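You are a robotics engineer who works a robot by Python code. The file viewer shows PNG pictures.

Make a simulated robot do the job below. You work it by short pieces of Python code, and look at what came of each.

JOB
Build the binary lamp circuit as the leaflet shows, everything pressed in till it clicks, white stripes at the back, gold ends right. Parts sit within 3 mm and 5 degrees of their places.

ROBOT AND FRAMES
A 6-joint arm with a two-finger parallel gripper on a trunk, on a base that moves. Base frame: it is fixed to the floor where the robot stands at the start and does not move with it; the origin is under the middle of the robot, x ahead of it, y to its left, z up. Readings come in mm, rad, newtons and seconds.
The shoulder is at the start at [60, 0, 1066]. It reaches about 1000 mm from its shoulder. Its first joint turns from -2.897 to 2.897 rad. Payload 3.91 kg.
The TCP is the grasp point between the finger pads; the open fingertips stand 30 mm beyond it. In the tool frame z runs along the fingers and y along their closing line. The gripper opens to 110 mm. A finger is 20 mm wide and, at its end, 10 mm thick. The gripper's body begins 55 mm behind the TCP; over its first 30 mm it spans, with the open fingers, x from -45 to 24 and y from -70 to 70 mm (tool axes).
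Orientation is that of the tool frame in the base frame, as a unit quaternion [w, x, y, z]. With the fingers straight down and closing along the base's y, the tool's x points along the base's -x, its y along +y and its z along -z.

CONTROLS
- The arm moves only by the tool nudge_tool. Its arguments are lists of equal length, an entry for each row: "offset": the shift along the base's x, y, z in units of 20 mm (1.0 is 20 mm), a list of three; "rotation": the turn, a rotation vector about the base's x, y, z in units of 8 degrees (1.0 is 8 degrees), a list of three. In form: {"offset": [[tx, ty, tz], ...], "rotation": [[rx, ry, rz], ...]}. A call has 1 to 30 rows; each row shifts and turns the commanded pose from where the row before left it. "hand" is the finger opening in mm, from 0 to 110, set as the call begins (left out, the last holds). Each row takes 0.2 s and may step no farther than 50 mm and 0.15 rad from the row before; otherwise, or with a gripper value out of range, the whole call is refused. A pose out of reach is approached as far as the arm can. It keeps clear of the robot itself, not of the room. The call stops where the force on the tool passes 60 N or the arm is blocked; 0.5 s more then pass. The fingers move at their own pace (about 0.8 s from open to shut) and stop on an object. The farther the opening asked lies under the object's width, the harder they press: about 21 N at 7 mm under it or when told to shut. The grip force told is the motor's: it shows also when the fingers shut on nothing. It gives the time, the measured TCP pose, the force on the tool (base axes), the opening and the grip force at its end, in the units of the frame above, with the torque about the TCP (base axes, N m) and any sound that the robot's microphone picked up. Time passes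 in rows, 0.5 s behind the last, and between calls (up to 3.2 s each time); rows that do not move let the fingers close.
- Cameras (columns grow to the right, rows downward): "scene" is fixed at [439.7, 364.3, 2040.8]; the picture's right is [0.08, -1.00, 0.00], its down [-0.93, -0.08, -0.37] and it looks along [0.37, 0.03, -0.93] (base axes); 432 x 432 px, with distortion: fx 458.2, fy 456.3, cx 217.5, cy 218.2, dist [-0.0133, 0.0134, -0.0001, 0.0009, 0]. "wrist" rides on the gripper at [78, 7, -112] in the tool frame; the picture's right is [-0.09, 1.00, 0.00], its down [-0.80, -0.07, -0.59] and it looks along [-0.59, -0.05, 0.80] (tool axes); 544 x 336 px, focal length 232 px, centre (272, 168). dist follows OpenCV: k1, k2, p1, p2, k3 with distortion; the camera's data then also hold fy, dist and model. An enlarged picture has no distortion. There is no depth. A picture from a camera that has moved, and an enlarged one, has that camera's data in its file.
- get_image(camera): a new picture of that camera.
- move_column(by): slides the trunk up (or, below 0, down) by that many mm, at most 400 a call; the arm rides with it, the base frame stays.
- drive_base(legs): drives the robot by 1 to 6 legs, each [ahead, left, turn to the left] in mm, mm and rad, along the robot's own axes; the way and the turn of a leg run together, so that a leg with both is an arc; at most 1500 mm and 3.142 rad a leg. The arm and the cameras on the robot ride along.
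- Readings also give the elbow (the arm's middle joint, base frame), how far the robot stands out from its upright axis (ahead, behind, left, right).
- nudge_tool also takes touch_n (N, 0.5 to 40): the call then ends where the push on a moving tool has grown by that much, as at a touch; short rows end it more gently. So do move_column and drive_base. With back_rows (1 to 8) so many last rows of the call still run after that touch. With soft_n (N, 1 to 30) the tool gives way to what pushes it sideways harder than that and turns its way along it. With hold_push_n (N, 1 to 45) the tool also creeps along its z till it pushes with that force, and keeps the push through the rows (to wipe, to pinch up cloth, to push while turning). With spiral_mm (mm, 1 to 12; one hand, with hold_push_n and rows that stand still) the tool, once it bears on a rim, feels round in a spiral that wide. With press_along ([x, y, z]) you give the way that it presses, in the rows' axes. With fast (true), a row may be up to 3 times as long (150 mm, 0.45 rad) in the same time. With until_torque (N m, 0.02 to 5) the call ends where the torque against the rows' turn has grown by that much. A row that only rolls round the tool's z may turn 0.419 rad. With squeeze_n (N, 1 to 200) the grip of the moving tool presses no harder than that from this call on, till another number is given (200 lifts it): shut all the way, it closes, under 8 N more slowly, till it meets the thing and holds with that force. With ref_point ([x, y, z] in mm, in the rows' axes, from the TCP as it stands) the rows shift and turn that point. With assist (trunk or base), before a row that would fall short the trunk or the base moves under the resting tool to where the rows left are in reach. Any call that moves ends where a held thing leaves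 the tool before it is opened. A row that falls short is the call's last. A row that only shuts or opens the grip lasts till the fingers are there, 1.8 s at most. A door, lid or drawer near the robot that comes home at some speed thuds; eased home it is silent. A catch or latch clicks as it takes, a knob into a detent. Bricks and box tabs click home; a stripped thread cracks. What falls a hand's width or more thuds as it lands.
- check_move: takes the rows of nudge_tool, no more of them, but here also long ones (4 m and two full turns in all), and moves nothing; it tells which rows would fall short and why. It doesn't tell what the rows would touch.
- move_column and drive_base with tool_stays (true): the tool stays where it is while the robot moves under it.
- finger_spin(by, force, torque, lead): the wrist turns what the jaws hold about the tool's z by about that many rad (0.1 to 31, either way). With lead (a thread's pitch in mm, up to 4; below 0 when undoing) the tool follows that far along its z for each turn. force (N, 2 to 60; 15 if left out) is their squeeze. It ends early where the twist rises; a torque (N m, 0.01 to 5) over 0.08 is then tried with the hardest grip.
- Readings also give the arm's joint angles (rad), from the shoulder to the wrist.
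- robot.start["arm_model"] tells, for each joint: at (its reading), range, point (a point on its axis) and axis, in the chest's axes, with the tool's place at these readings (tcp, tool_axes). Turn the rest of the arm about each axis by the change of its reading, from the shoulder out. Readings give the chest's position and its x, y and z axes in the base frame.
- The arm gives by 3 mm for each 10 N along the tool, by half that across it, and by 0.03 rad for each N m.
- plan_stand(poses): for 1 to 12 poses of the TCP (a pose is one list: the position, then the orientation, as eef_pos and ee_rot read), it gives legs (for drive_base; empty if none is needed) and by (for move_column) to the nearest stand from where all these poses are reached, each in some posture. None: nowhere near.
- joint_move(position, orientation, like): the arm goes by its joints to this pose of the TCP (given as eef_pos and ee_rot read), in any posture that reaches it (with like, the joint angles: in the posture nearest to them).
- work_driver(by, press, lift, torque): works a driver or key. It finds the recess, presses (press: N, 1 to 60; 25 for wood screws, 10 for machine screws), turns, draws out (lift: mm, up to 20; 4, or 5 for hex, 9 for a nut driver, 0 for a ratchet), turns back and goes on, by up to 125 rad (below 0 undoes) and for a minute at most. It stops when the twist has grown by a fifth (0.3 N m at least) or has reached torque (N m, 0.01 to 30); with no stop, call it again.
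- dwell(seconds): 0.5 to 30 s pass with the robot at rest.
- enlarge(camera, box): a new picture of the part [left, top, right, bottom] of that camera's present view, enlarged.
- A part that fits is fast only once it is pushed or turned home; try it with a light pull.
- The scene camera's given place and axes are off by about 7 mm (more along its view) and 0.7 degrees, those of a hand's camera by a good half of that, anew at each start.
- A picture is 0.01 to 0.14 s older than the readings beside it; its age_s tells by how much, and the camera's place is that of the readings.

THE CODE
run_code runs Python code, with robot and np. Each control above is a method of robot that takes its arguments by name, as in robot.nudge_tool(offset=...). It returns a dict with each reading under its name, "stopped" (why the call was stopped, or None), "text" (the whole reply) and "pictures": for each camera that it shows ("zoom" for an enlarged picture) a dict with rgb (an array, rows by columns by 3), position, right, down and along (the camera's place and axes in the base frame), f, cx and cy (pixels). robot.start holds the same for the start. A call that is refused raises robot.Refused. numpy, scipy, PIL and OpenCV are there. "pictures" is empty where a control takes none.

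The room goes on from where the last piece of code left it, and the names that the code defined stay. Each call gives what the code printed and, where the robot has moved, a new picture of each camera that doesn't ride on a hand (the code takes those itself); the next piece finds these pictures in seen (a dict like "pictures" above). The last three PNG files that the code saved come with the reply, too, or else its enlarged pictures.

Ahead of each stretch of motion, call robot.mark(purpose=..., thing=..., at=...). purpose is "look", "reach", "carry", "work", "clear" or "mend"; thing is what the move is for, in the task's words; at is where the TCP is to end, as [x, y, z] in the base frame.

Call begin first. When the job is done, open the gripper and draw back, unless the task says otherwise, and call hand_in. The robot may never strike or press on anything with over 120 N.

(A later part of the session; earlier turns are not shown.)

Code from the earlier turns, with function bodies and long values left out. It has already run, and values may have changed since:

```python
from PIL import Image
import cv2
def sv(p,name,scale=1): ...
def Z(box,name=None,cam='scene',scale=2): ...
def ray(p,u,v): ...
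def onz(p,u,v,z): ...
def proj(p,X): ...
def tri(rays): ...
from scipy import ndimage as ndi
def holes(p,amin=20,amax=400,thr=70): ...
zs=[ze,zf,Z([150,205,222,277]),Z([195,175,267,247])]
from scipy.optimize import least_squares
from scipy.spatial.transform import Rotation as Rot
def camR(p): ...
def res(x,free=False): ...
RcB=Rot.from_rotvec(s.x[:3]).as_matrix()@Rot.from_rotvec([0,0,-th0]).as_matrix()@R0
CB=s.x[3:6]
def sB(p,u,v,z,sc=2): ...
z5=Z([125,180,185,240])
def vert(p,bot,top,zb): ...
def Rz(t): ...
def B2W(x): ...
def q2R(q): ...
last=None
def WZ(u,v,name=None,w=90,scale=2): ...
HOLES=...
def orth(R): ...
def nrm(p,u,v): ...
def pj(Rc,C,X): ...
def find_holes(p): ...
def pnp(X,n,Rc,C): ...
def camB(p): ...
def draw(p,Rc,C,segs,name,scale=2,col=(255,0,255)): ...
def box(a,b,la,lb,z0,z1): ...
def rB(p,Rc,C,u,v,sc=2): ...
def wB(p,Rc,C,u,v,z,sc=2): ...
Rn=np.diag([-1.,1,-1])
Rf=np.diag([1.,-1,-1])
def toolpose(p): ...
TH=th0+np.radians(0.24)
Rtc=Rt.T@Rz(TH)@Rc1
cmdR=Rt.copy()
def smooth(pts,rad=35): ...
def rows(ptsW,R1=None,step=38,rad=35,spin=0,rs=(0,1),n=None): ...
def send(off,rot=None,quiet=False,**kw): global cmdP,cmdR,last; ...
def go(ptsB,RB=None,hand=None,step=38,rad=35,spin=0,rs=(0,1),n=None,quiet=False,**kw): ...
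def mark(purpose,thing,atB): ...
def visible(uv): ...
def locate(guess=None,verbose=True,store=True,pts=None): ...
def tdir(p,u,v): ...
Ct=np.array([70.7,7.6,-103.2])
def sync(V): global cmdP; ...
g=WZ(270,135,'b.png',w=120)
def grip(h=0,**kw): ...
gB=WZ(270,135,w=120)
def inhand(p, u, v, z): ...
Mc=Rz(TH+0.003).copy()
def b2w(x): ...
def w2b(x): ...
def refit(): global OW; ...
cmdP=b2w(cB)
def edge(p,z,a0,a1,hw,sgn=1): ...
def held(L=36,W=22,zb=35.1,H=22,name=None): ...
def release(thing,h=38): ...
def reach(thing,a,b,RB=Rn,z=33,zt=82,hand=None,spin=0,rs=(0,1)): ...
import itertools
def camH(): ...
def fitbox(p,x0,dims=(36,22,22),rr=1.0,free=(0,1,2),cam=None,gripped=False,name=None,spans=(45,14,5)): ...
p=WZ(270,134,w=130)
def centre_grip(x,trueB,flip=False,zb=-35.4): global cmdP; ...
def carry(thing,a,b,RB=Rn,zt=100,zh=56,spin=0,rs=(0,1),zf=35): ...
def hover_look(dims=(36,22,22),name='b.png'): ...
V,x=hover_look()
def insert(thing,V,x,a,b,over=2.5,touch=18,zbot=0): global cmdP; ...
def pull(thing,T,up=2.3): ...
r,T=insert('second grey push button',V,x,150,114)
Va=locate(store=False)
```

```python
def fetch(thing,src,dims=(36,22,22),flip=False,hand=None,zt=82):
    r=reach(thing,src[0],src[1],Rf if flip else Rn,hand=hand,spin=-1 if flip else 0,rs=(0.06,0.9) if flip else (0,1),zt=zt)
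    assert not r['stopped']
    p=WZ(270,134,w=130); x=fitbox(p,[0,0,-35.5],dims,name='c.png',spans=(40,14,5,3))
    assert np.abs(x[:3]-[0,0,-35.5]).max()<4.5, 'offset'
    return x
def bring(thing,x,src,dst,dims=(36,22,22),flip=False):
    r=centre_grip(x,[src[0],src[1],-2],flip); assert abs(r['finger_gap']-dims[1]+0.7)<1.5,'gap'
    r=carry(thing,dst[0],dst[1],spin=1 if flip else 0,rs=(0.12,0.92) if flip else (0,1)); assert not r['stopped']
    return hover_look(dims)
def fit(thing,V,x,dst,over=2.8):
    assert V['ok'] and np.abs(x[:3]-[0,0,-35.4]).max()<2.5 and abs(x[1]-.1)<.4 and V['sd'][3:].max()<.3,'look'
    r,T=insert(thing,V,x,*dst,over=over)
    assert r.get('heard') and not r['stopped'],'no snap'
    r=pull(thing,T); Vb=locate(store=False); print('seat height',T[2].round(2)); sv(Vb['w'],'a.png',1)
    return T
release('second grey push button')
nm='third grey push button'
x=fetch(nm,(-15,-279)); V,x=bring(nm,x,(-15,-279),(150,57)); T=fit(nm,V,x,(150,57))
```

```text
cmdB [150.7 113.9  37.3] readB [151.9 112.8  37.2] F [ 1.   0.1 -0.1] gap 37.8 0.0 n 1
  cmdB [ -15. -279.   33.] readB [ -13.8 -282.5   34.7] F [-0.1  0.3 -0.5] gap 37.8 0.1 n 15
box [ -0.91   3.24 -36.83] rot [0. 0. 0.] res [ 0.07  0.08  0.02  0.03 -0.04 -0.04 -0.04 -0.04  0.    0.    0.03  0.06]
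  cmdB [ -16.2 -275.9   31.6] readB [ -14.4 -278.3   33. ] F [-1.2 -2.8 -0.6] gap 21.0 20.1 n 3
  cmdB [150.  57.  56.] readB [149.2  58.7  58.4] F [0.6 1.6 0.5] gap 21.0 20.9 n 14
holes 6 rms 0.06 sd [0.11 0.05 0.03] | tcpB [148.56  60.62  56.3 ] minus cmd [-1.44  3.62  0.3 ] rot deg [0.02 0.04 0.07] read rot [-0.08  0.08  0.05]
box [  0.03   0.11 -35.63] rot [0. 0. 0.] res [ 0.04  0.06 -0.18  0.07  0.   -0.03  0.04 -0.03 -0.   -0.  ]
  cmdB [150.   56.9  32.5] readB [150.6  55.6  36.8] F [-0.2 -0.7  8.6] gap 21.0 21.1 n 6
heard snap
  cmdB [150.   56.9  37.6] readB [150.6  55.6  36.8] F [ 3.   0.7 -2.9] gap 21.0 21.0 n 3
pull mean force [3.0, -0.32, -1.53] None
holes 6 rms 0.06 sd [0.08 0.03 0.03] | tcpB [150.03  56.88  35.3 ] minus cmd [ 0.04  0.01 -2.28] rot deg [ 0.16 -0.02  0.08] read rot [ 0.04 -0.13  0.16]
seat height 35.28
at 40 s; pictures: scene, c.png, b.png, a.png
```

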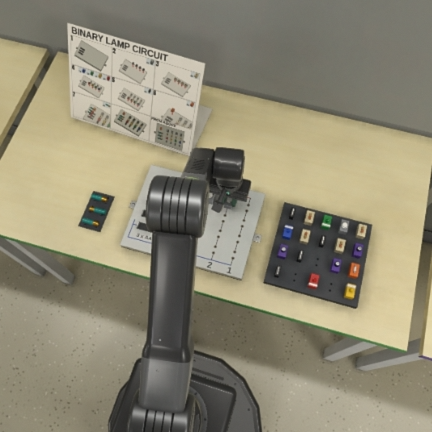

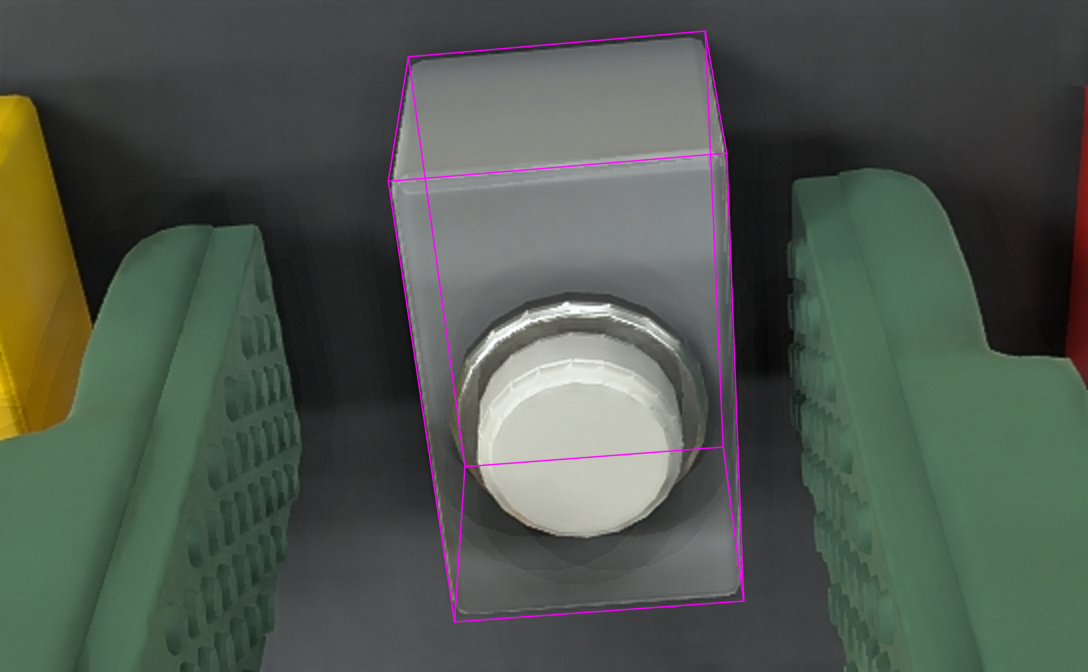

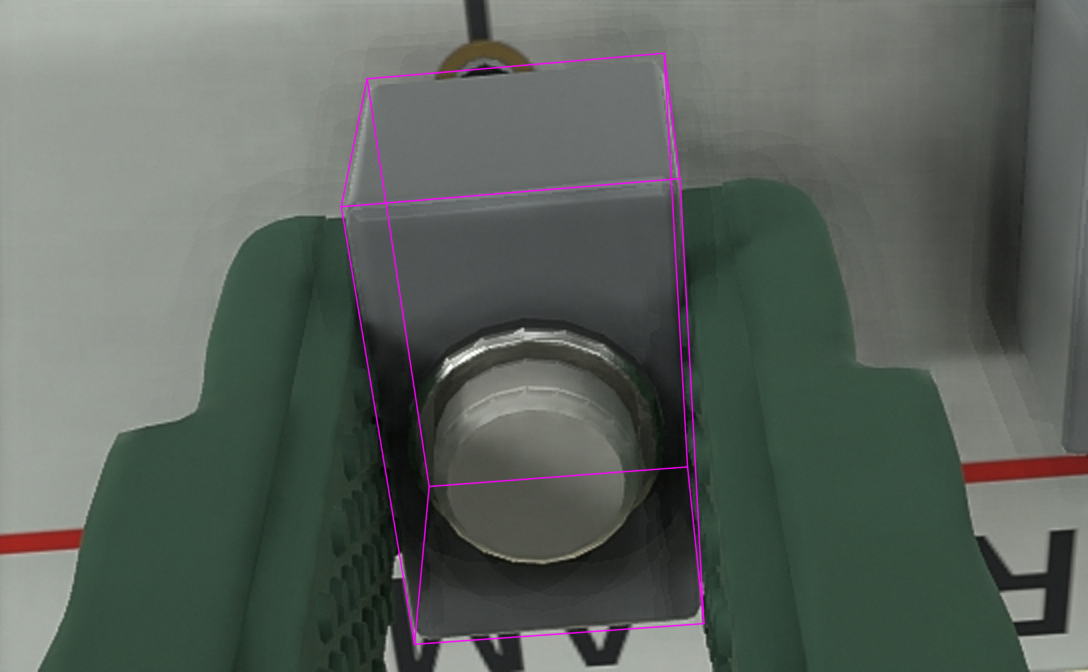

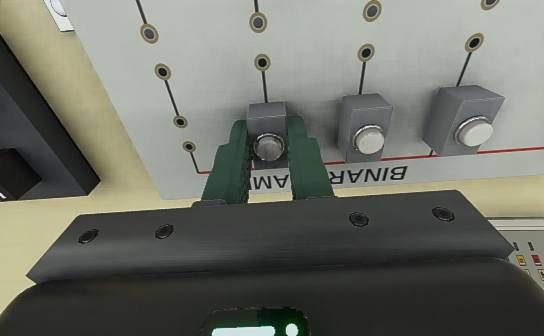

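```python
FF=0.006
def lead_in(a,b):
    global cmdP
    c=w2b(cmdP); cmdP=b2w(c+[0,FF*(b-c[1]),0])
_reach,_carry=reach,carry
def reach(thing,a,b,*A,**K):
    global cmdP
    c=w2b(cmdP); r=_reach(thing,a,b-FF*(b-c[1]),*A,**K); return r
def carry(thing,a,b,*A,**K):
    c=w2b(cmdP); return _carry(thing,a,b-FF*(b-c[1]),*A,**K)
release('third grey push button')
nm='fourth grey push button'
x=fetch(nm,(165,-279)); V,x=bring(nm,x,(165,-279),(150,0))
```

```text
cmdB [150.   56.9  37.6] readB [150.3  55.6  37.1] F [-0.4  0.   0.6] gap 38.1 0.2 n 1
  cmdB [ 165. -277.   33.] readB [ 165.9 -275.3   31. ] F [ 0.   0.5 -0.3] gap 38.1 0.2 n 12
box [ -0.32  -3.39 -33.  ] rot [0. 0. 0.] res [-0.06  0.01  0.   -0.04  0.04  0.04  0.05  0.01 -0.03 -0.03 -0.04 -0.03]
  cmdB [ 165.  -280.5   35.4] readB [ 163.3 -278.8   34.3] F [ 0.3 -0.1  0.4] gap 21.2 20.8 n 3
  cmdB [150.   -1.7  56. ] readB [151.2  -3.6  57.7] F [ 0.5 -0.6 -0.8] gap 21.2 21.2 n 11
few holes 3
box [  0.45   0.11 -37.02] rot [0. 0. 0.] res [ 0.03  0.08  0.05 -0.16  0.   -0.04  0.03 -0.    0.01 -0.02]
at 49 s; pictures: scene, c.png, a.png, b.png
```

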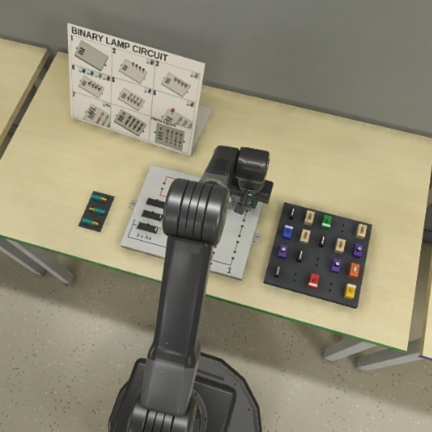

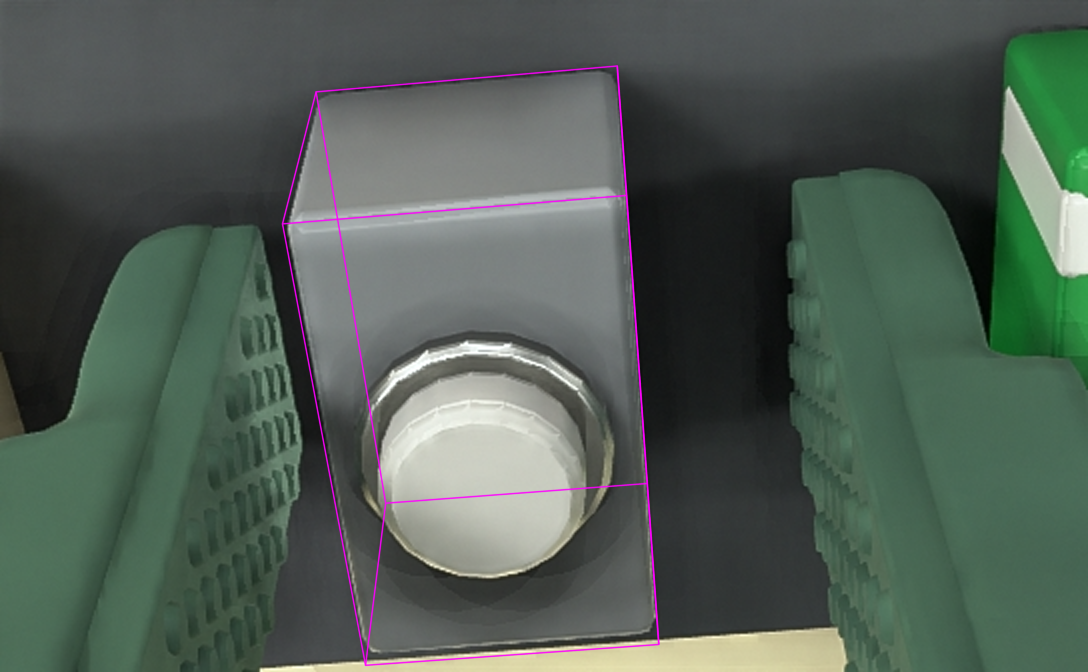

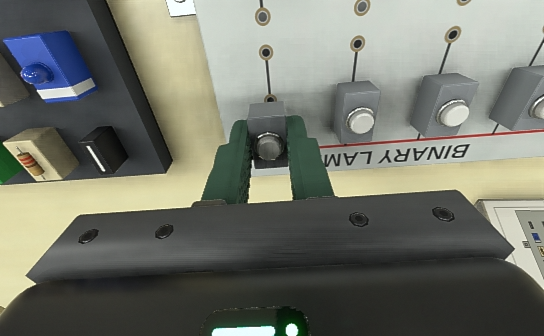

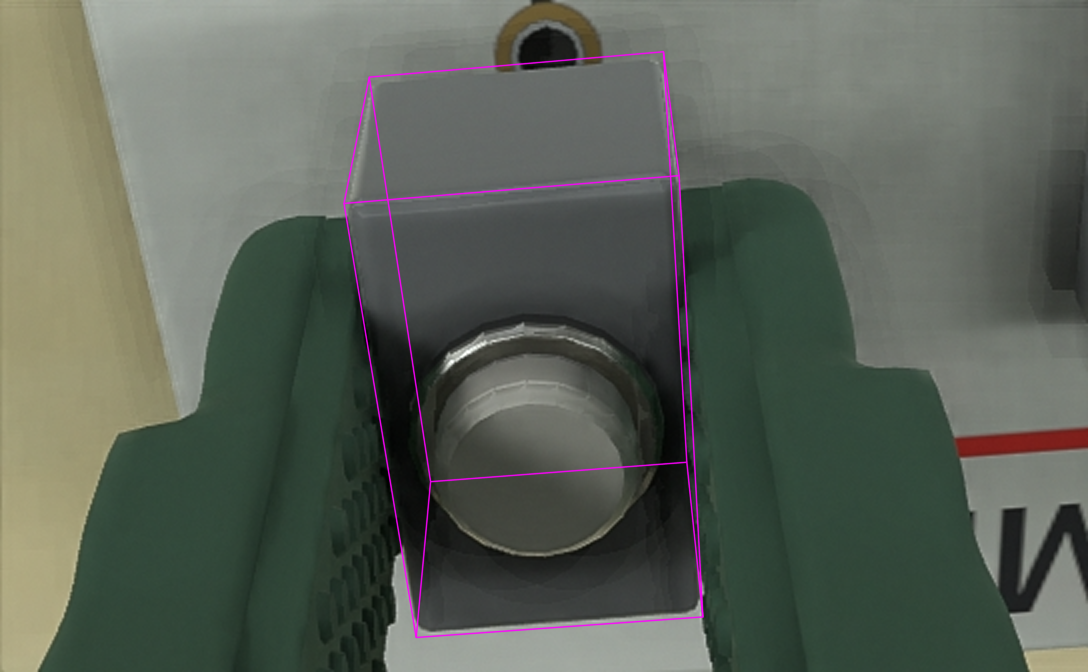

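```python
FF=0.0
def rectify(p,Rc,C,a0,a1,b0,b1,res,z=0):
    A=np.arange(a0,a1+1e-6,res);B=np.arange(b0,b1+1e-6,res)
    X=np.stack([np.repeat(A,len(B)),np.tile(B,len(A)),np.full(len(A)*len(B),float(z))],1)
    q=pj(Rc,C,X)*p['f']+[p['cx'],p['cy']]-.5; h,w=p['rgb'].shape[:2]
    ok=((q[:,0]>1)&(q[:,0]<w-2)&(q[:,1]>1)&(q[:,1]<h-2)).reshape(len(A),len(B))
    im=cv2.remap(p['rgb'].astype(np.float32),q[:,0].reshape(len(A),-1).astype(np.float32),q[:,1].reshape(len(A),-1).astype(np.float32),cv2.INTER_LINEAR)
    return im,ok
SZ=zs+[z5]
acc=0;cnt=0
for p in SZ:
    im,ok=rectify(p,RcB,CB,-65,205,-45,315,0.25); acc=acc+im*ok[...,None]; cnt=cnt+ok
ORTHO=acc/np.maximum(cnt,1)[...,None]
o=ORTHO[::-1,::-1].astype(np.uint8).copy()
for a in range(-60,201,20):
    cv2.putText(o,str(a),(0,int((205-a)*4)+4),0,.45,(255,0,255),1)
for b in range(-40,301,20):
    cv2.putText(o,str(b),(int((315-b)*4)-10,14),0,.45,(255,0,255),1)
Image.fromarray(o).save('a.png')
```

```text
at 49 s; pictures: a.png
```

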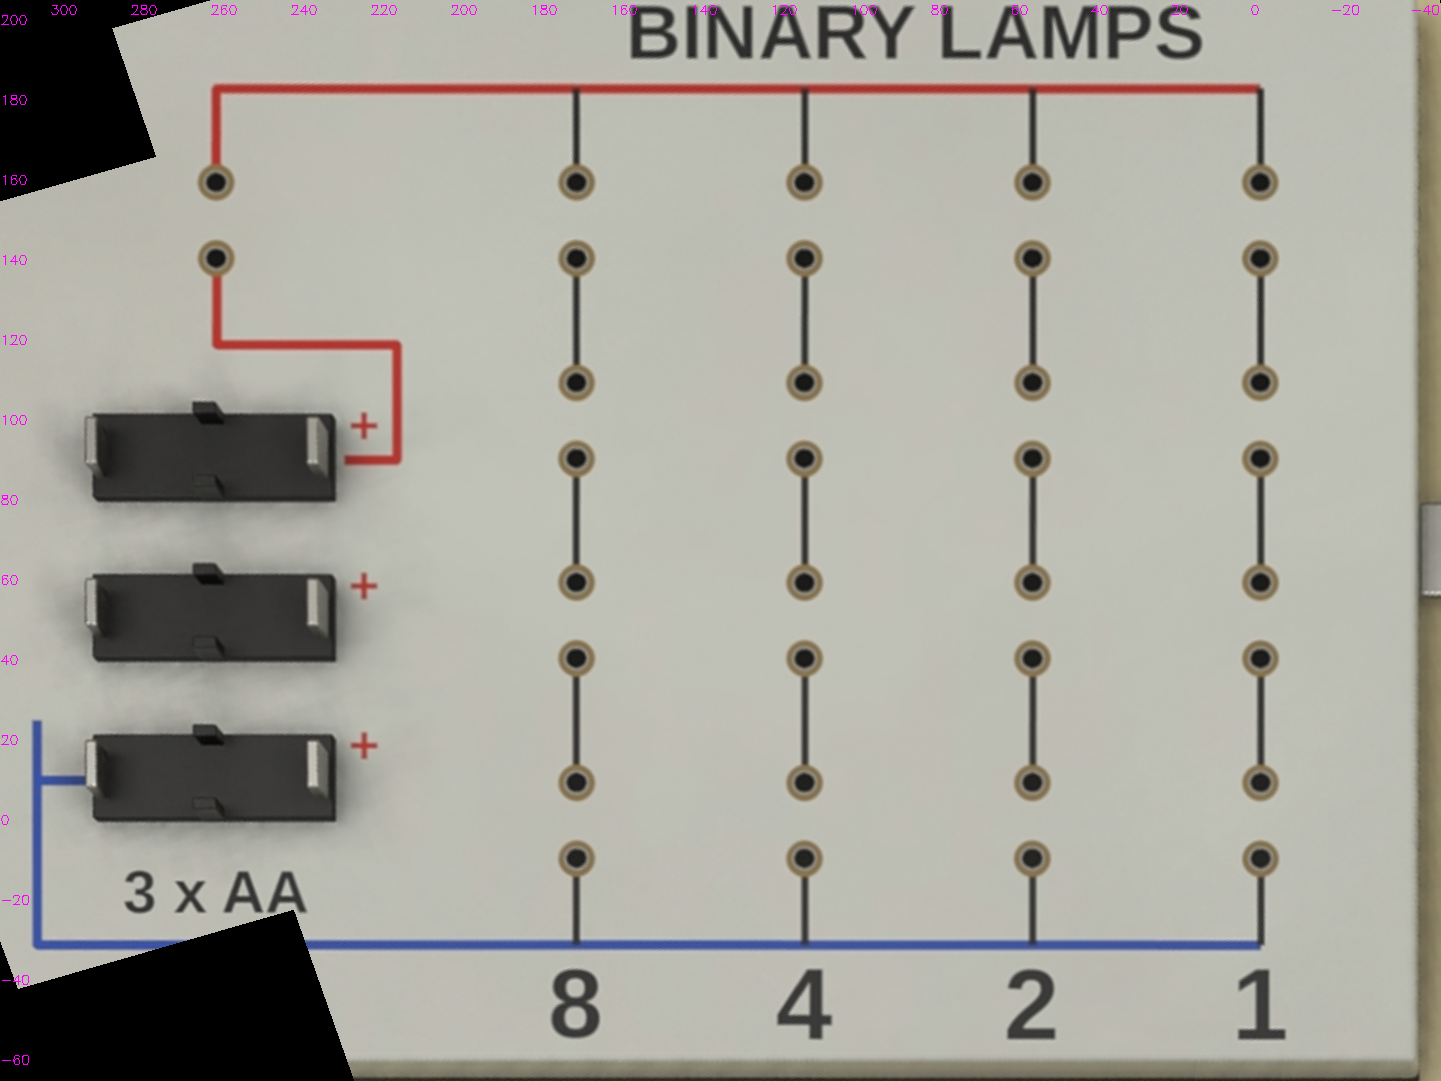

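```python
LM=[(h[0],h[1],5.5) for h in HOLES]+[(-30,b,5) for b in (0,57,114,171)]+[(-46,b,10) for b in (0,57,114,171)]+[(181,b,5) for b in (0,57,114,171,260)]
LM+=[(a,224,4.5) for a in (18.5,58.5,98.5)]+[(118,260,5),(118,217,5),(91,217,4),(-30,305,5),(10,305,4),(-18,280,7),(-18,267,6),(-15,252,6)]+[(196,b,8) for b in (22,46,70,94,118,148)]
LM=np.array(LM,float)
def tmpl(a,b,h):
    i=int(round((a+65)*4));j=int(round((b+45)*4));k=int(h*4)
    return ORTHO[i-k:i+k+1,j-k:j+k+1].astype(np.float32)
def match(p,Rc,C,a,b,h,srch):
    im,ok=rectify(p,Rc,C,a-h-srch,a+h+srch,b-h-srch,b+h+srch,0.125)
    im=cv2.GaussianBlur(im,(0,0),2.5)[::2,::2]; ok=ok[::2,::2]; t=tmpl(a,b,h)
    s=cv2.matchTemplate(np.ascontiguousarray(im),np.ascontiguousarray(t),cv2.TM_CCOEFF_NORMED)
    i,j=np.unravel_index(s.argmax(),s.shape)
    if not(0<i<s.shape[0]-1 and 0<j<s.shape[1]-1) or not ok[i:i+t.shape[0],j:j+t.shape[1]].all(): return None
    di=.5*(s[i-1,j]-s[i+1,j])/(s[i-1,j]-2*s[i,j]+s[i+1,j]);dj=.5*(s[i,j-1]-s[i,j+1])/(s[i,j-1]-2*s[i,j]+s[i,j+1])
    return s[i,j],np.array([a+(i+di)*.25-srch,b+(j+dj)*.25-srch,0])
RBIAS=Rot.from_rotvec(np.radians([0.12,0.06,-0.01])).as_matrix()
def locate(verbose=True,store=True,thr=0.86):
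    w=robot.get_image(camera='wrist')['pictures']['wrist']
    P,R=toolpose(w); Rc0=RBIAS@Rz(-TH)@R@Rtc; C=w2b(P+R@Ct); Rc=Rc0
    X=np.c_[LM[:,:2],np.zeros(len(LM))]
    uv=pj(Rc,C,X)*w['f']+[272,168]; vis=np.nonzero(visible(uv)&((X-C)@Rc[:,2]>20))[0]
    if len(vis)>26: vis=vis[np.argsort(np.linalg.norm(X[vis]-C,axis=1))[:26]]
    zz={k:WZ(*uv[k],w=100) for k in vis}
    for srch in (6,2):
        I=[];N=[];Wt=[]
        for k in vis:
            m=match(zz[k],Rc,C,*LM[k],srch)
            if m and m[0]>thr: I.append(k);N.append(pj(Rc,C,m[1])[0]);Wt.append(((X[k]-C)@Rc[:,2])/0.08)
        if len(I)<3: print('few marks',len(I)); return dict(w=w,Rc=Rc,C=C,P=P,R=R,ok=False)
        N=np.array(N);Wt=np.array(Wt)[:,None]
        f=lambda x:np.concatenate([((pj(Rot.from_rotvec(x[:3]).as_matrix()@Rc0,x[3:],X[I])-N)*Wt).ravel(),x[:3]/np.radians(0.08)])
        s=least_squares(f,np.r_[0,0,0,C],loss='soft_l1',x_scale=[.002]*3+[.3]*3); Rc=Rot.from_rotvec(s.x[:3]).as_matrix()@Rc0;C=s.x[3:]
    RtB=Rc@Rtc.T; PB=C-RtB@Ct; ref=Rn if RtB[0,0]<0 else Rf
    cov=np.linalg.pinv(s.jac.T@s.jac); arm=PB-C+[0,0,-35]; J=np.c_[-np.array([[0,-arm[2],arm[1]],[arm[2],0,-arm[0]],[-arm[1],arm[0],0]]),np.eye(3)]
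    sd=np.r_[0,0,0,np.sqrt(np.diag(J@cov@J.T))]
    V=dict(w=w,P=P,R=R,Rc=Rc,C=C,PB=PB,RtB=RtB,sd=sd,ok=True,n=len(I))
    if verbose: print('marks',len(I),'/',len(vis),'rms %.2f mm'%(np.std(s.fun[:-3])*.08),'sd',sd[3:].round(2),'| tcpB',PB.round(2),'minus cmd',(PB-w2b(cmdP)).round(2),'rot deg',np.degrees(Rot.from_matrix(RtB@ref.T).as_rotvec()).round(2),'vs prior',np.degrees(s.x[:3]).round(2))
    return V
V,x=hover_look()
# gentler paths: bounded change of speed from row to row
def rows(ptsW,R1=None,step=38,rad=35,spin=0,rs=(0,1),n=None,acc=13.,dec=9.):
    cur=smooth([cmdP]+list(ptsW),rad); s=np.concatenate([[0],np.cumsum(np.linalg.norm(np.diff(cur,axis=0),axis=1))]); L=s[-1]
    S=np.linspace(0,L,400); Q=np.stack([np.interp(S,s,cur[:,k]) for k in range(3)],1); ds=S[1]
    Qs=ndi.gaussian_filter1d(np.gradient(Q,ds,axis=0),max(1,4/ds),axis=0,mode='nearest'); kap=np.linalg.norm(np.gradient(Qs,ds,axis=0),axis=1)
    v=np.minimum(step,np.sqrt(acc*1.15/np.maximum(kap,1e-6))); v[0]=v[-1]=1.0
    for i in range(1,400): v[i]=min(v[i],np.sqrt(v[i-1]**2+2*acc*ds))
    for i in range(398,-1,-1): v[i]=min(v[i],np.sqrt(v[i+1]**2+2*dec*ds))
    t=np.concatenate([[0],np.cumsum(2*ds/(v[1:]+v[:-1]))])
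    R1=cmdR if R1 is None else R1; Mx=R1@cmdR.T
    if spin:
        y=np.arctan2(Mx[1,0]-Mx[0,1],Mx[0,0]+Mx[1,1])
        if y*spin<0: y+=2*np.pi*spin
        rest=Rot.from_matrix(Rz(-y)@Mx).as_rotvec(); Rof=lambda f:Rz(y*f)@Rot.from_rotvec(rest*f).as_matrix()@cmdR
    else:
        rv=Rot.from_matrix(Mx).as_rotvec(); Rof=lambda f:Rot.from_rotvec(rv*f).as_matrix()@cmdR
    for N in range(max(n or 1,int(np.ceil(t[-1]))),31):
        f=np.linspace(0,1,N+1); sN=np.interp(f*t[-1],t,S); P=np.stack([np.interp(sN,s,cur[:,k]) for k in range(3)],1)
        fr=np.clip((f-rs[0])/(rs[1]-rs[0]),0,1); Rs=[Rof(x) for x in fr]
        off=np.diff(P,axis=0); rot=np.array([Rot.from_matrix(Rs[k+1]@Rs[k].T).as_rotvec() for k in range(N)])
        if np.linalg.norm(off,axis=1).max()<=49 and np.linalg.norm(rot,axis=1).max()<=0.149: return off,rot,P[-1],Rs[-1]
    raise ValueError('too long')
o,_,_,_=rows([b2w([150,0,82]),b2w([165,-179,82]),b2w([165,-179,33])],None,45,[(22,50),(50,22)]); print((o@Mc).round(0))
```

```text
marks 11 / 22 rms 0.02 mm sd [0.05 0.04 0.15] | tcpB [150.97  -1.79  57.49] minus cmd [ 0.97 -0.11  1.49] rot deg [-0.02  0.12  0.05] vs prior [-0.05 -0.05  0.05]
box [  0.42   0.12 -37.01] rot [0. 0. 0.] res [ 0.04  0.06  0.07 -0.18  0.   -0.03  0.01  0.01 -0.   -0.  ]
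[[  0.   0.   7.]
 [  1.  -8.  12.]
 [  2. -22.   7.]
 [  3. -35.   1.]
 [  3. -40.   0.]
 [  3. -33.  -0.]
 [  2. -25.  -4.]
 [  1. -14. -10.]
 [  0.  -2. -17.]
 [  0.   0. -13.]
 [  0.   0.  -5.]]
at 49 s; pictures: a.png, b.png
```

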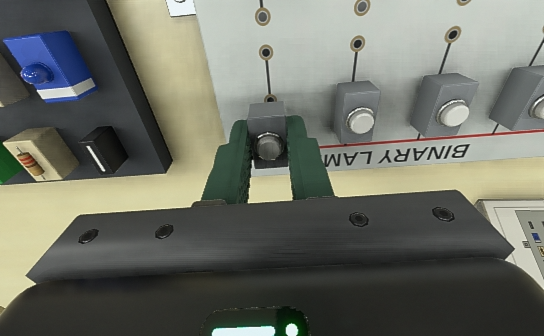

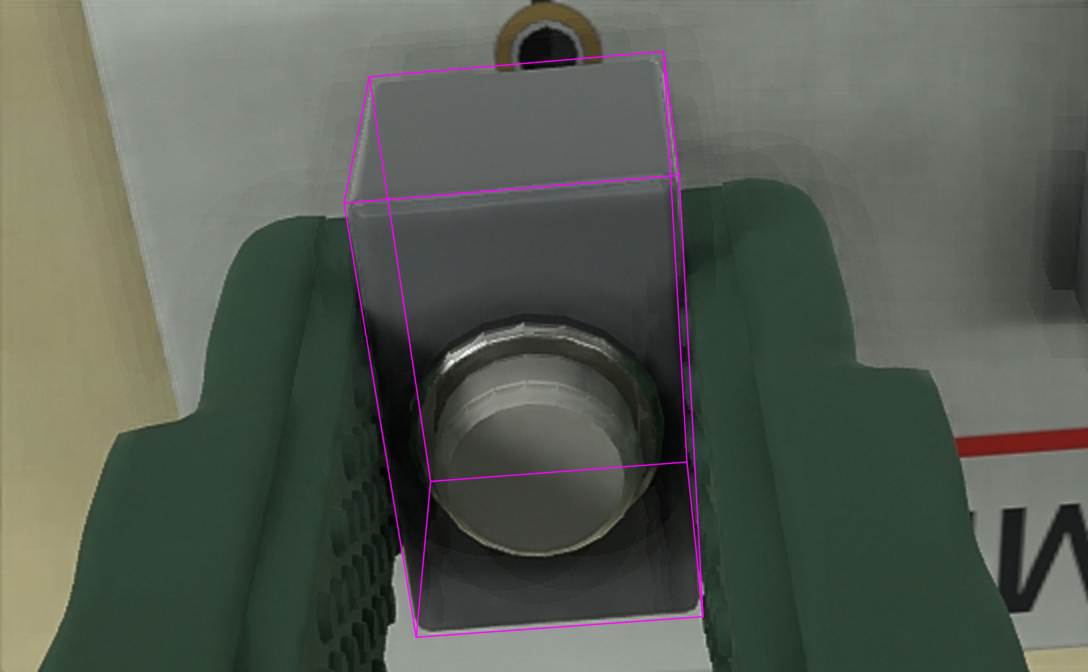

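```python
T=fit(nm,V,x,(150,0)); release(nm)
nm='first resistor'
x=fetch(nm,(165,-179)); V,x=bring(nm,x,(165,-179),(100,171))
```

```text
cmdB [149.7  -0.1  33.9] readB [151.   -0.6  37.3] F [1.2 4.5 6.5] gap 21.2 21.1 n 6
heard snap
  cmdB [149.7  -0.1  39. ] readB [151.   -0.6  37.3] F [ 3.4  4.1 -5.4] gap 21.2 21.1 n 3
pull mean force [3.87, 3.13, -4.71] None
marks 9 / 22 rms 0.02 mm sd [0.05 0.04 0.15] | tcpB [149.55  -0.17  36.94] minus cmd [-0.11 -0.06 -2.03] rot deg [0.2  0.02 0.06] vs prior [ 0.04 -0.07 -0.01]
seat height 36.66
  cmdB [149.7  -0.1  39. ] readB [150.9  -0.9  37.6] F [0.  0.5 0.9] gap 38.1 0.0 n 1
  cmdB [ 165. -179.   33.] readB [ 163.1 -181.4   33.8] F [-0.3  0.4 -0.2] gap 38.1 0.1 n 12
box [  2.16   2.15 -36.31] rot [0. 0. 0.] res [-0.03  0.01 -0.04 -0.08  0.06  0.02  0.03  0.03 -0.06 -0.02  0.    0.  ]
  cmdB [ 166.9 -176.9   32.1] readB [ 165.9 -180.    34.3] F [ 0.6  0.7 -0.2] gap 21.0 21.0 n 3
  cmdB [100. 171.  56.] readB [102.6 170.8  54.9] F [-1.7  0.7 -0.9] gap 20.9 21.0 n 16
marks 17 / 26 rms 0.02 mm sd [0.03 0.04 0.04] | tcpB [100.4  173.03  55.2 ] minus cmd [ 0.4   2.03 -0.8 ] rot deg [-0.11  0.07  0.11] vs prior [-0.03  0.05 -0.07]
box [  0.37   0.1  -35.66] rot [0. 0. 0.] res [ 0.03  0.03 -0.   -0.04 -0.01 -0.01 -0.    0.03  0.03 -0.01]
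at 60 s; pictures: scene, c.png, a.png, b.png
```

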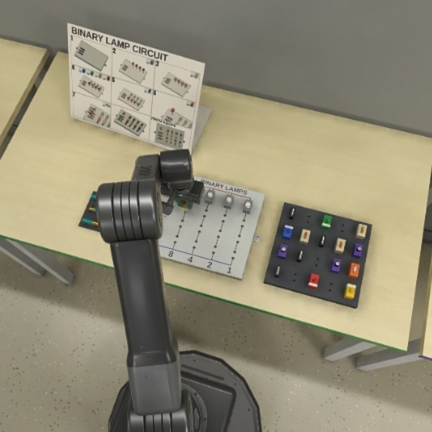

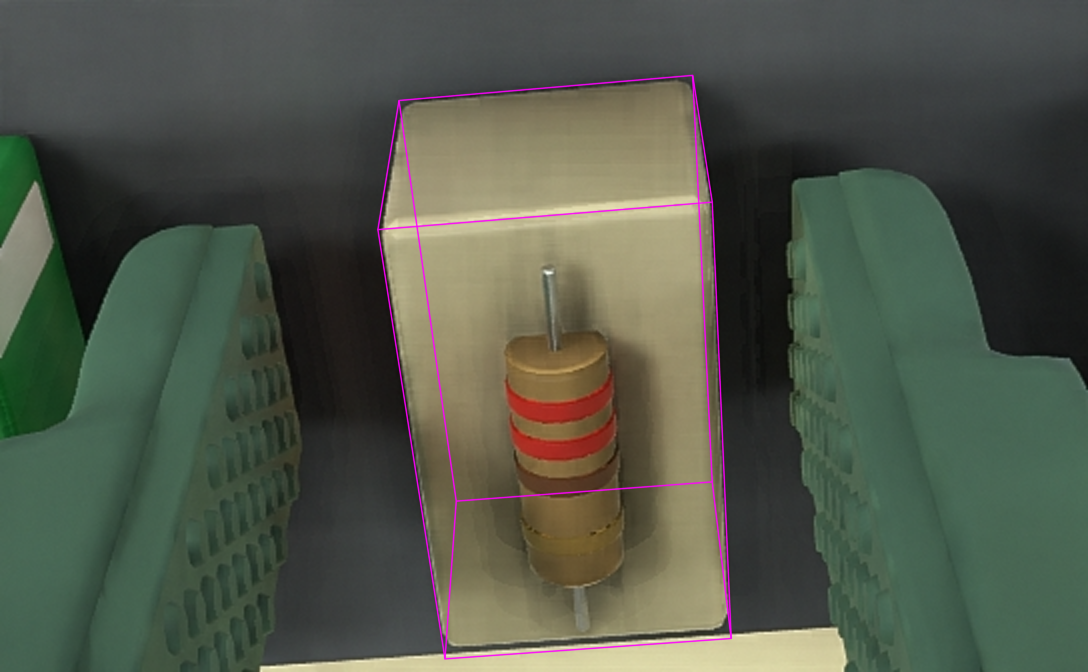

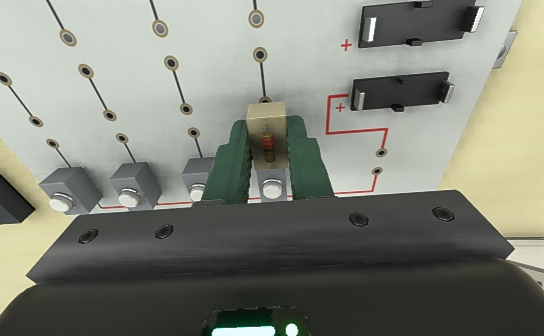

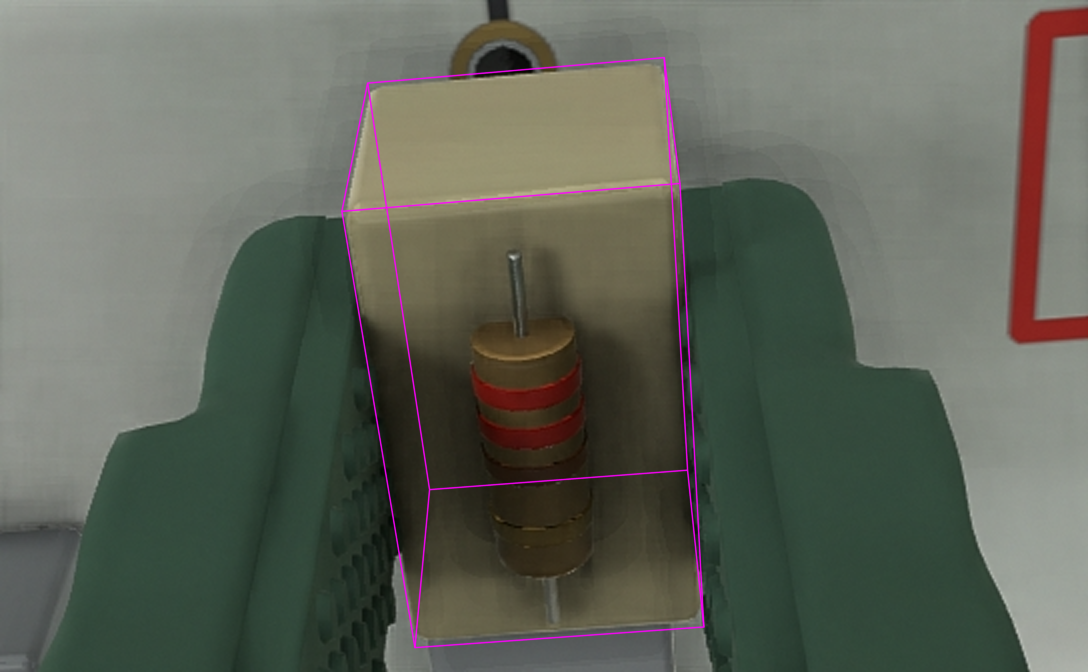

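```python
import os
def tidy():
    ims=[Image.open(n).convert('RGB').resize((544,336)) for n in ('c.png','b.png','a.png') if os.path.exists(n)]
    o=Image.new('RGB',(544*len(ims),336))
    for i,im in enumerate(ims): o.paste(im,(544*i,0))
    for n in ('a.png','b.png','c.png'):
        if os.path.exists(n): os.remove(n)
    o.save('sum.png')
T=fit(nm,V,x,(100,171)); release(nm)
nm='second resistor'
x=fetch(nm,(105,-279)); V,x=bring(nm,x,(105,-279),(100,114)); T=fit(nm,V,x,(100,114)); tidy()
```

```text
cmdB [ 99.7 171.   32.5] readB [100.9 170.3  36.5] F [1.6 1.7 5. ] gap 20.9 20.9 n 6
heard snap
  cmdB [ 99.7 171.   37.6] readB [100.9 170.3  36.5] F [ 4.8  0.  -5.2] gap 20.9 20.9 n 3
pull mean force [2.98, -0.52, -5.22] None
marks 18 / 26 rms 0.02 mm sd [0.02 0.03 0.04] | tcpB [ 99.72 170.97  35.56] minus cmd [ 0.05  0.   -2.04] rot deg [-0.04 -0.08  0.1 ] vs prior [ 0.06 -0.   -0.03]
seat height 35.31
  cmdB [ 99.7 171.   37.6] readB [100.7 170.4  36.8] F [0.5 0.1 0.1] gap 38.0 0.2 n 1
  cmdB [ 105. -279.   33.] readB [ 106.2 -279.7   33. ] F [ 0.1 -0.9 -0.7] gap 38.0 0.0 n 18
box [ -0.47   0.96 -35.49] rot [0. 0. 0.] res [ 0.07  0.11  0.04  0.   -0.02 -0.05 -0.04 -0.04 -0.03  0.01  0.04  0.04]
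  cmdB [ 105.  -278.1   33. ] readB [ 106.3 -280.5   33.4] F [-0.1  1.1  0.4] gap 20.9 20.9 n 3
  cmdB [100. 114.  56.] readB [ 99.2 112.8  56.9] F [-0.3  0.8  0.1] gap 20.9 20.8 n 17
marks 15 / 26 rms 0.03 mm sd [0.03 0.04 0.05] | tcpB [ 98.85 113.67  56.76] minus cmd [-1.15 -0.33  0.76] rot deg [-0.06  0.13  0.13] vs prior [ 0.02 -0.04 -0.05]
box [ -0.34   0.13 -35.94] rot [0. 0. 0.] res [-0.02  0.    0.04  0.01  0.02  0.02 -0.02 -0.02 -0.03 -0.03]
  cmdB [100.4 113.9  32.8] readB [102.4 113.1  38. ] F [ 0.2  0.  11.1] gap 20.9 21.1 n 6
heard snap
  cmdB [100.4 113.9  37.9] readB [102.5 113.2  38. ] F [ 0.3  0.2 -2.9] gap 20.9 21.3 n 3
pull mean force [-0.11, -0.34, -1.13] None
marks 15 / 26 rms 0.03 mm sd [0.02 0.03 0.04] | tcpB [100.41 113.96  36.3 ] minus cmd [-0.01  0.05 -1.59] rot deg [-0.01  0.05  0.11] vs prior [ 0.08 -0.01  0.03]
seat height 35.59
at 75 s; pictures: scene, sum.png
```

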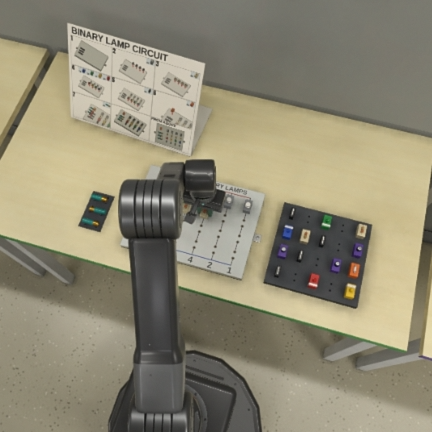

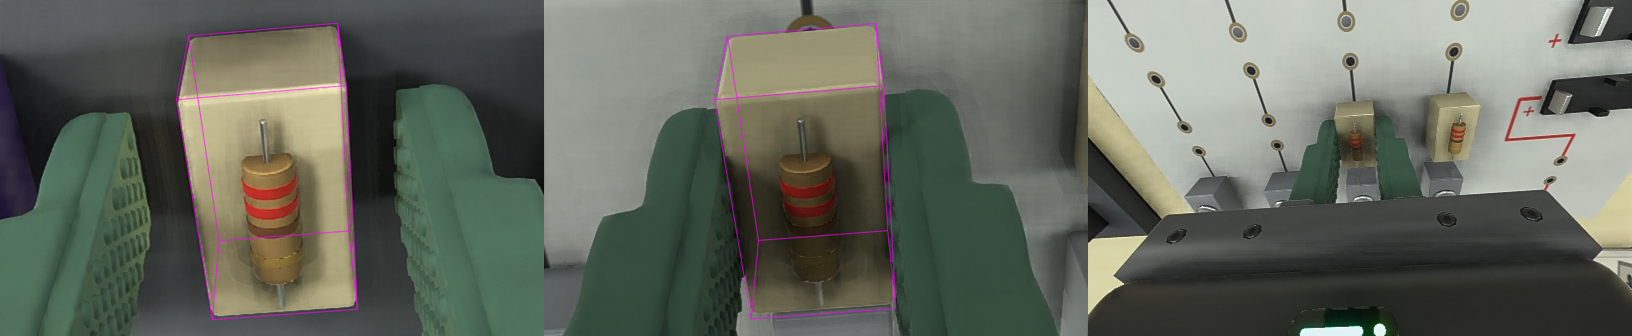

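```python
def seat(V,a,b,dims=(36,22,22),gripped=False,name=None):
    uv=pj(V['Rc'],V['C'],np.array([a,b,11.]))[0]*231.7+[272,168]
    p=WZ(*uv,w=130); return fitbox(p,[a,b,0],dims,cam=(V['Rc'],V['C']),gripped=gripped,spans=(10,5,3),name=name)
Vb=locate(); seat(Vb,100,114,gripped=True,name='b.png'); seat(Vb,100,171,name='c.png'); tidy()
```

```text
marks 15 / 26 rms 0.03 mm sd [0.02 0.03 0.04] | tcpB [100.41 113.96  36.3 ] minus cmd [-0.01  0.05 -1.59] rot deg [-0.01  0.05  0.11] vs prior [ 0.08 -0.01  0.03]
box [100.24 114.02  -0.29] rot [0. 0. 0.] res [ 0.04  0.07 -0.05 -0.02 -0.01 -0.05  0.05  0.01  0.    0.03]
box [100.01 171.1   -0.24] rot [0. 0. 0.] res [-0.09 -0.1  -0.03 -0.07  0.17  0.14  0.11  0.03 -0.07 -0.06 -0.03  0.01]
at 75 s; pictures: sum.png
```

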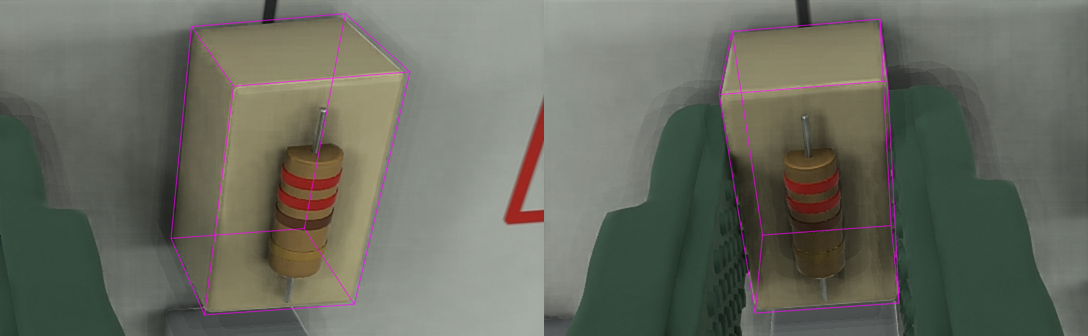

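```python
def fit(thing,V,x,dst,over=2.8,dims=(36,22,22)):
    assert V['ok'] and np.abs(x[:3]-[0,0,-35.4]).max()<2.5 and abs(x[1]-.1)<.4 and V['sd'][3:].max()<.3,'look'
    r,T=insert(thing,V,x,*dst,over=over)
    assert r.get('heard') and not r['stopped'],'no snap'
    r=pull(thing,T,up=2.8); Vb=locate(store=False); sv(Vb['w'],'a.png',1)
    s=seat(Vb,*dst,dims,gripped=True); assert abs(s[2])<1.0 and not r.get('heard'),'seat'
    return T
release(nm)
nm='third resistor'
x=fetch(nm,(165,-329)); V,x=bring(nm,x,(165,-329),(100,57)); T=fit(nm,V,x,(100,57)); tidy()
c=w2b(cmdP)
o,ro,_,_=rows([b2w([c[0],c[1],82]),b2w([105,-179,82]),b2w([105,-179,33])],Rz(TH)@Rf,42,[(22,50),(50,22)],-1,(0.14,0.86))
print(len(o)); print(robot.check_move(offset=(o/20).tolist(),rotation=(ro/np.radians(8)).tolist())['text'])
print(np.c_[c+np.cumsum(o@Mc,0),np.degrees(np.cumsum(ro[:,2]))].round(0))
```

```text
cmdB [100.4 113.9  37.9] readB [100.9 112.6  38.1] F [-0.2  0.7  0.7] gap 38.0 0.0 n 1
  cmdB [ 165. -329.   33.] readB [ 165.4 -331.    34. ] F [-0.3 -0.2 -0.1] gap 38.0 0.0 n 18
box [ -0.43   0.9  -35.04] rot [0. 0. 0.] res [-0.07 -0.04 -0.07 -0.08  0.1   0.1   0.07  0.07 -0.07 -0.07 -0.04 -0.04]
  cmdB [ 165.  -328.2   33. ] readB [ 165.7 -330.2   32.9] F [ 1.1 -0.2  0.1] gap 21.1 20.8 n 3
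  cmdB [100.  57.  56.] readB [100.5  55.5  56.4] F [ 0.7  0.6 -0.1] gap 21.1 20.8 n 17
marks 9 / 26 rms 0.03 mm sd [0.04 0.05 0.09] | tcpB [99.65 57.95 55.78] minus cmd [-0.35  0.95 -0.22] rot deg [0.   0.22 0.12] vs prior [ 0.02 -0.03  0.01]
box [  0.62   0.11 -35.39] rot [0. 0. 0.] res [ 0.03  0.06 -0.03 -0.03 -0.01 -0.05  0.03  0.03  0.03 -0.  ]
  cmdB [99.5 56.9 32.2] readB [100.5  57.2  35.9] F [-1.2 -1.6  8.4] gap 21.1 21.2 n 6
heard snap
  cmdB [99.5 56.9 37.8] readB [100.5  57.3  35.9] F [ 1.8 -2.7 -2.8] gap 21.1 20.9 n 3
pull mean force [0.32, -2.8, -2.46] None
marks 10 / 26 rms 0.03 mm sd [0.03 0.04 0.08] | tcpB [99.57 56.96 35.32] minus cmd [ 0.06  0.08 -2.52] rot deg [0.01 0.13 0.11] vs prior [ 0.06 -0.04 -0.02]
box [100.22  57.02  -0.26] rot [0. 0. 0.] res [ 0.03  0.07 -0.04 -0.04 -0.03 -0.03  0.04  0.03  0.    0.04]
30
every row is in reach
[[ 100.   57.   39.    0.]
 [ 100.   57.   43.    0.]
 [  99.   57.   49.    0.]
 [  99.   57.   58.    0.]
 [ 100.   56.   65.   -7.]
 [ 100.   52.   71.  -15.]
 [ 100.   46.   76.  -23.]
 [ 100.   37.   79.  -32.]
 [ 100.   25.   81.  -40.]
 [ 101.   10.   82.  -48.]
 [ 101.   -7.   82.  -57.]
 [ 101.  -24.   82.  -65.]
 [ 102.  -42.   82.  -73.]
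 [ 102.  -60.   82.  -82.]
 [ 103.  -77.   82.  -90.]
 [ 103.  -95.   82.  -98.]
 [ 103. -112.   82. -107.]
 [ 104. -127.   82. -115.]
 [ 104. -140.   82. -123.]
 [ 104. -152.   81. -132.]
 [ 105. -163.   78. -140.]
 [ 105. -171.   75. -148.]
 [ 105. -176.   70. -157.]
 [ 105. -179.   64. -165.]
 [ 105. -179.   55. -173.]
 [ 105. -179.   48. -180.]
 [ 105. -179.   42. -180.]
 [ 105. -179.   38. -180.]
 [ 105. -179.   35. -180.]
 [ 105. -179.   33. -180.]]
at 89 s; pictures: scene, sum.png
```

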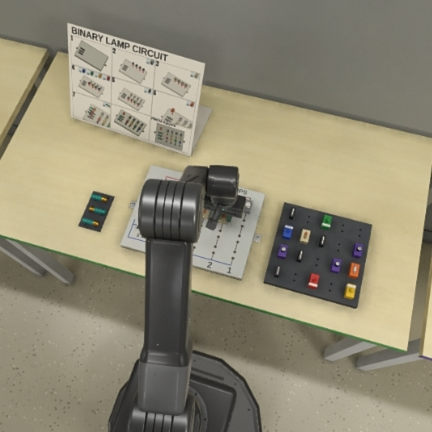

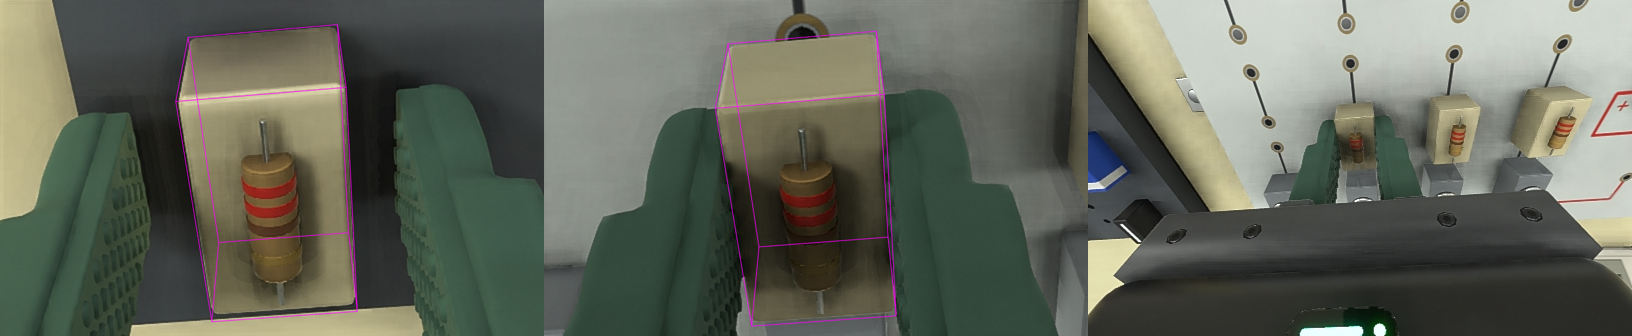

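```python
def fliprows(dstB,RB,spin,zc0,zc1,zt,nA=4,nC=4,nB=22):
    c=w2b(cmdP); d=np.array(dstB,float)
    A=[[c[0],c[1],c[2]+(zc0-c[2])*f] for f in (np.arange(1,nA+1)/nA)**1.5]
    cur=smooth([[c[0],c[1],zc0],[c[0],c[1],zt],[d[0],d[1],zt],[d[0],d[1],zc1]],[(60,60),(60,60)])
    s=np.concatenate([[0],np.cumsum(np.linalg.norm(np.diff(cur,axis=0),axis=1))]);L=s[-1]
    v0=min(11,L/nB); w=np.sin(np.pi*(np.arange(nB)+.5)/nB)**2; v=v0+w*(L-v0*nB)/w.sum()
    Bp=np.stack([np.interp(np.cumsum(v),s,cur[:,k]) for k in range(3)],1)
    Cp=[[d[0],d[1],d[2]+(zc1-d[2])*f] for f in (np.arange(nC-1,-1,-1)/nC)**1.6]
    P=np.array([b2w(p) for p in [c]+A+list(Bp)+Cp])
    Mx=Rz(TH)@RB@cmdR.T; y=np.arctan2(Mx[1,0]-Mx[0,1],Mx[0,0]+Mx[1,1])
    if y*spin<0: y+=2*np.pi*spin
    rest=Rot.from_matrix(Rz(-y)@Mx).as_rotvec()
    wr=np.ones(nB);wr[0]=wr[-1]=.6; fr=np.r_[np.zeros(nA+1),np.cumsum(wr)/wr.sum(),np.ones(nC)]
    Rs=[Rz(y*f)@Rot.from_rotvec(rest*f).as_matrix()@cmdR for f in fr]
    return np.diff(P,axis=0),np.array([Rot.from_matrix(Rs[k+1]@Rs[k].T).as_rotvec() for k in range(len(P)-1)])
def checked(o,ro,**kw):
    t=robot.check_move(offset=(o/20).tolist(),rotation=(ro/np.radians(8)).tolist())['text']; assert t.startswith('every row'),t
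    return send(o,ro,quiet=True,**kw)
def fetch(thing,src,dims=(36,22,22),flip=False,hand=None,zt=82):
    if flip:
        mark('reach',thing,[*src,33]); r=checked(*fliprows([*src,33],Rf,-1,66,68,90))
    else: r=reach(thing,src[0],src[1],Rn,hand=hand,zt=zt)
    assert not r['stopped']
    p=WZ(270,134,w=130); x=fitbox(p,[0,0,-35.5],dims,name='c.png',spans=(40,14,5,3))
    assert np.abs(x[:3]-[0,0,-35.5]).max()<4.5, 'offset'
    return x
def bring(thing,x,src,dst,dims=(36,22,22),flip=False):
    r=centre_grip(x,[src[0],src[1],-2],flip); assert abs(r['finger_gap']-dims[1]+0.7)<1.5,'gap'
    if flip:
        mark('carry',thing,[*dst,35]); r=checked(*fliprows([*dst,56],Rn,1,82,84,106))
    else: r=carry(thing,dst[0],dst[1])
    assert not r['stopped']
    return hover_look(dims)
release(nm)
nm='fourth resistor'
x=fetch(nm,(105,-179),flip=True); print(last['joint angles']); sv(robot.get_image(camera='wrist')['pictures']['wrist'],'a.png'); tidy()
```

```text
cmdB [99.5 56.9 37.8] readB [100.2  55.9  37.8] F [-0.3  0.5  0.3] gap 37.8 0.0 n 1
  cmdB [ 105. -179.   33.] readB [ 105.1 -180.5   33.3] F [-0.  -0.3 -0.1] gap 37.8 0.2 n 30
box [ -0.69  -0.06 -35.35] rot [0. 0. 0.] res [ 0.06  0.07  0.03 -0.04 -0.02 -0.02 -0.07  0.   -0.05  0.02  0.06  0.06]
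[0.229, 1.065, 0.0, 1.234, 0.009, 0.845, 2.889]
at 97 s; pictures: scene, sum.png
```

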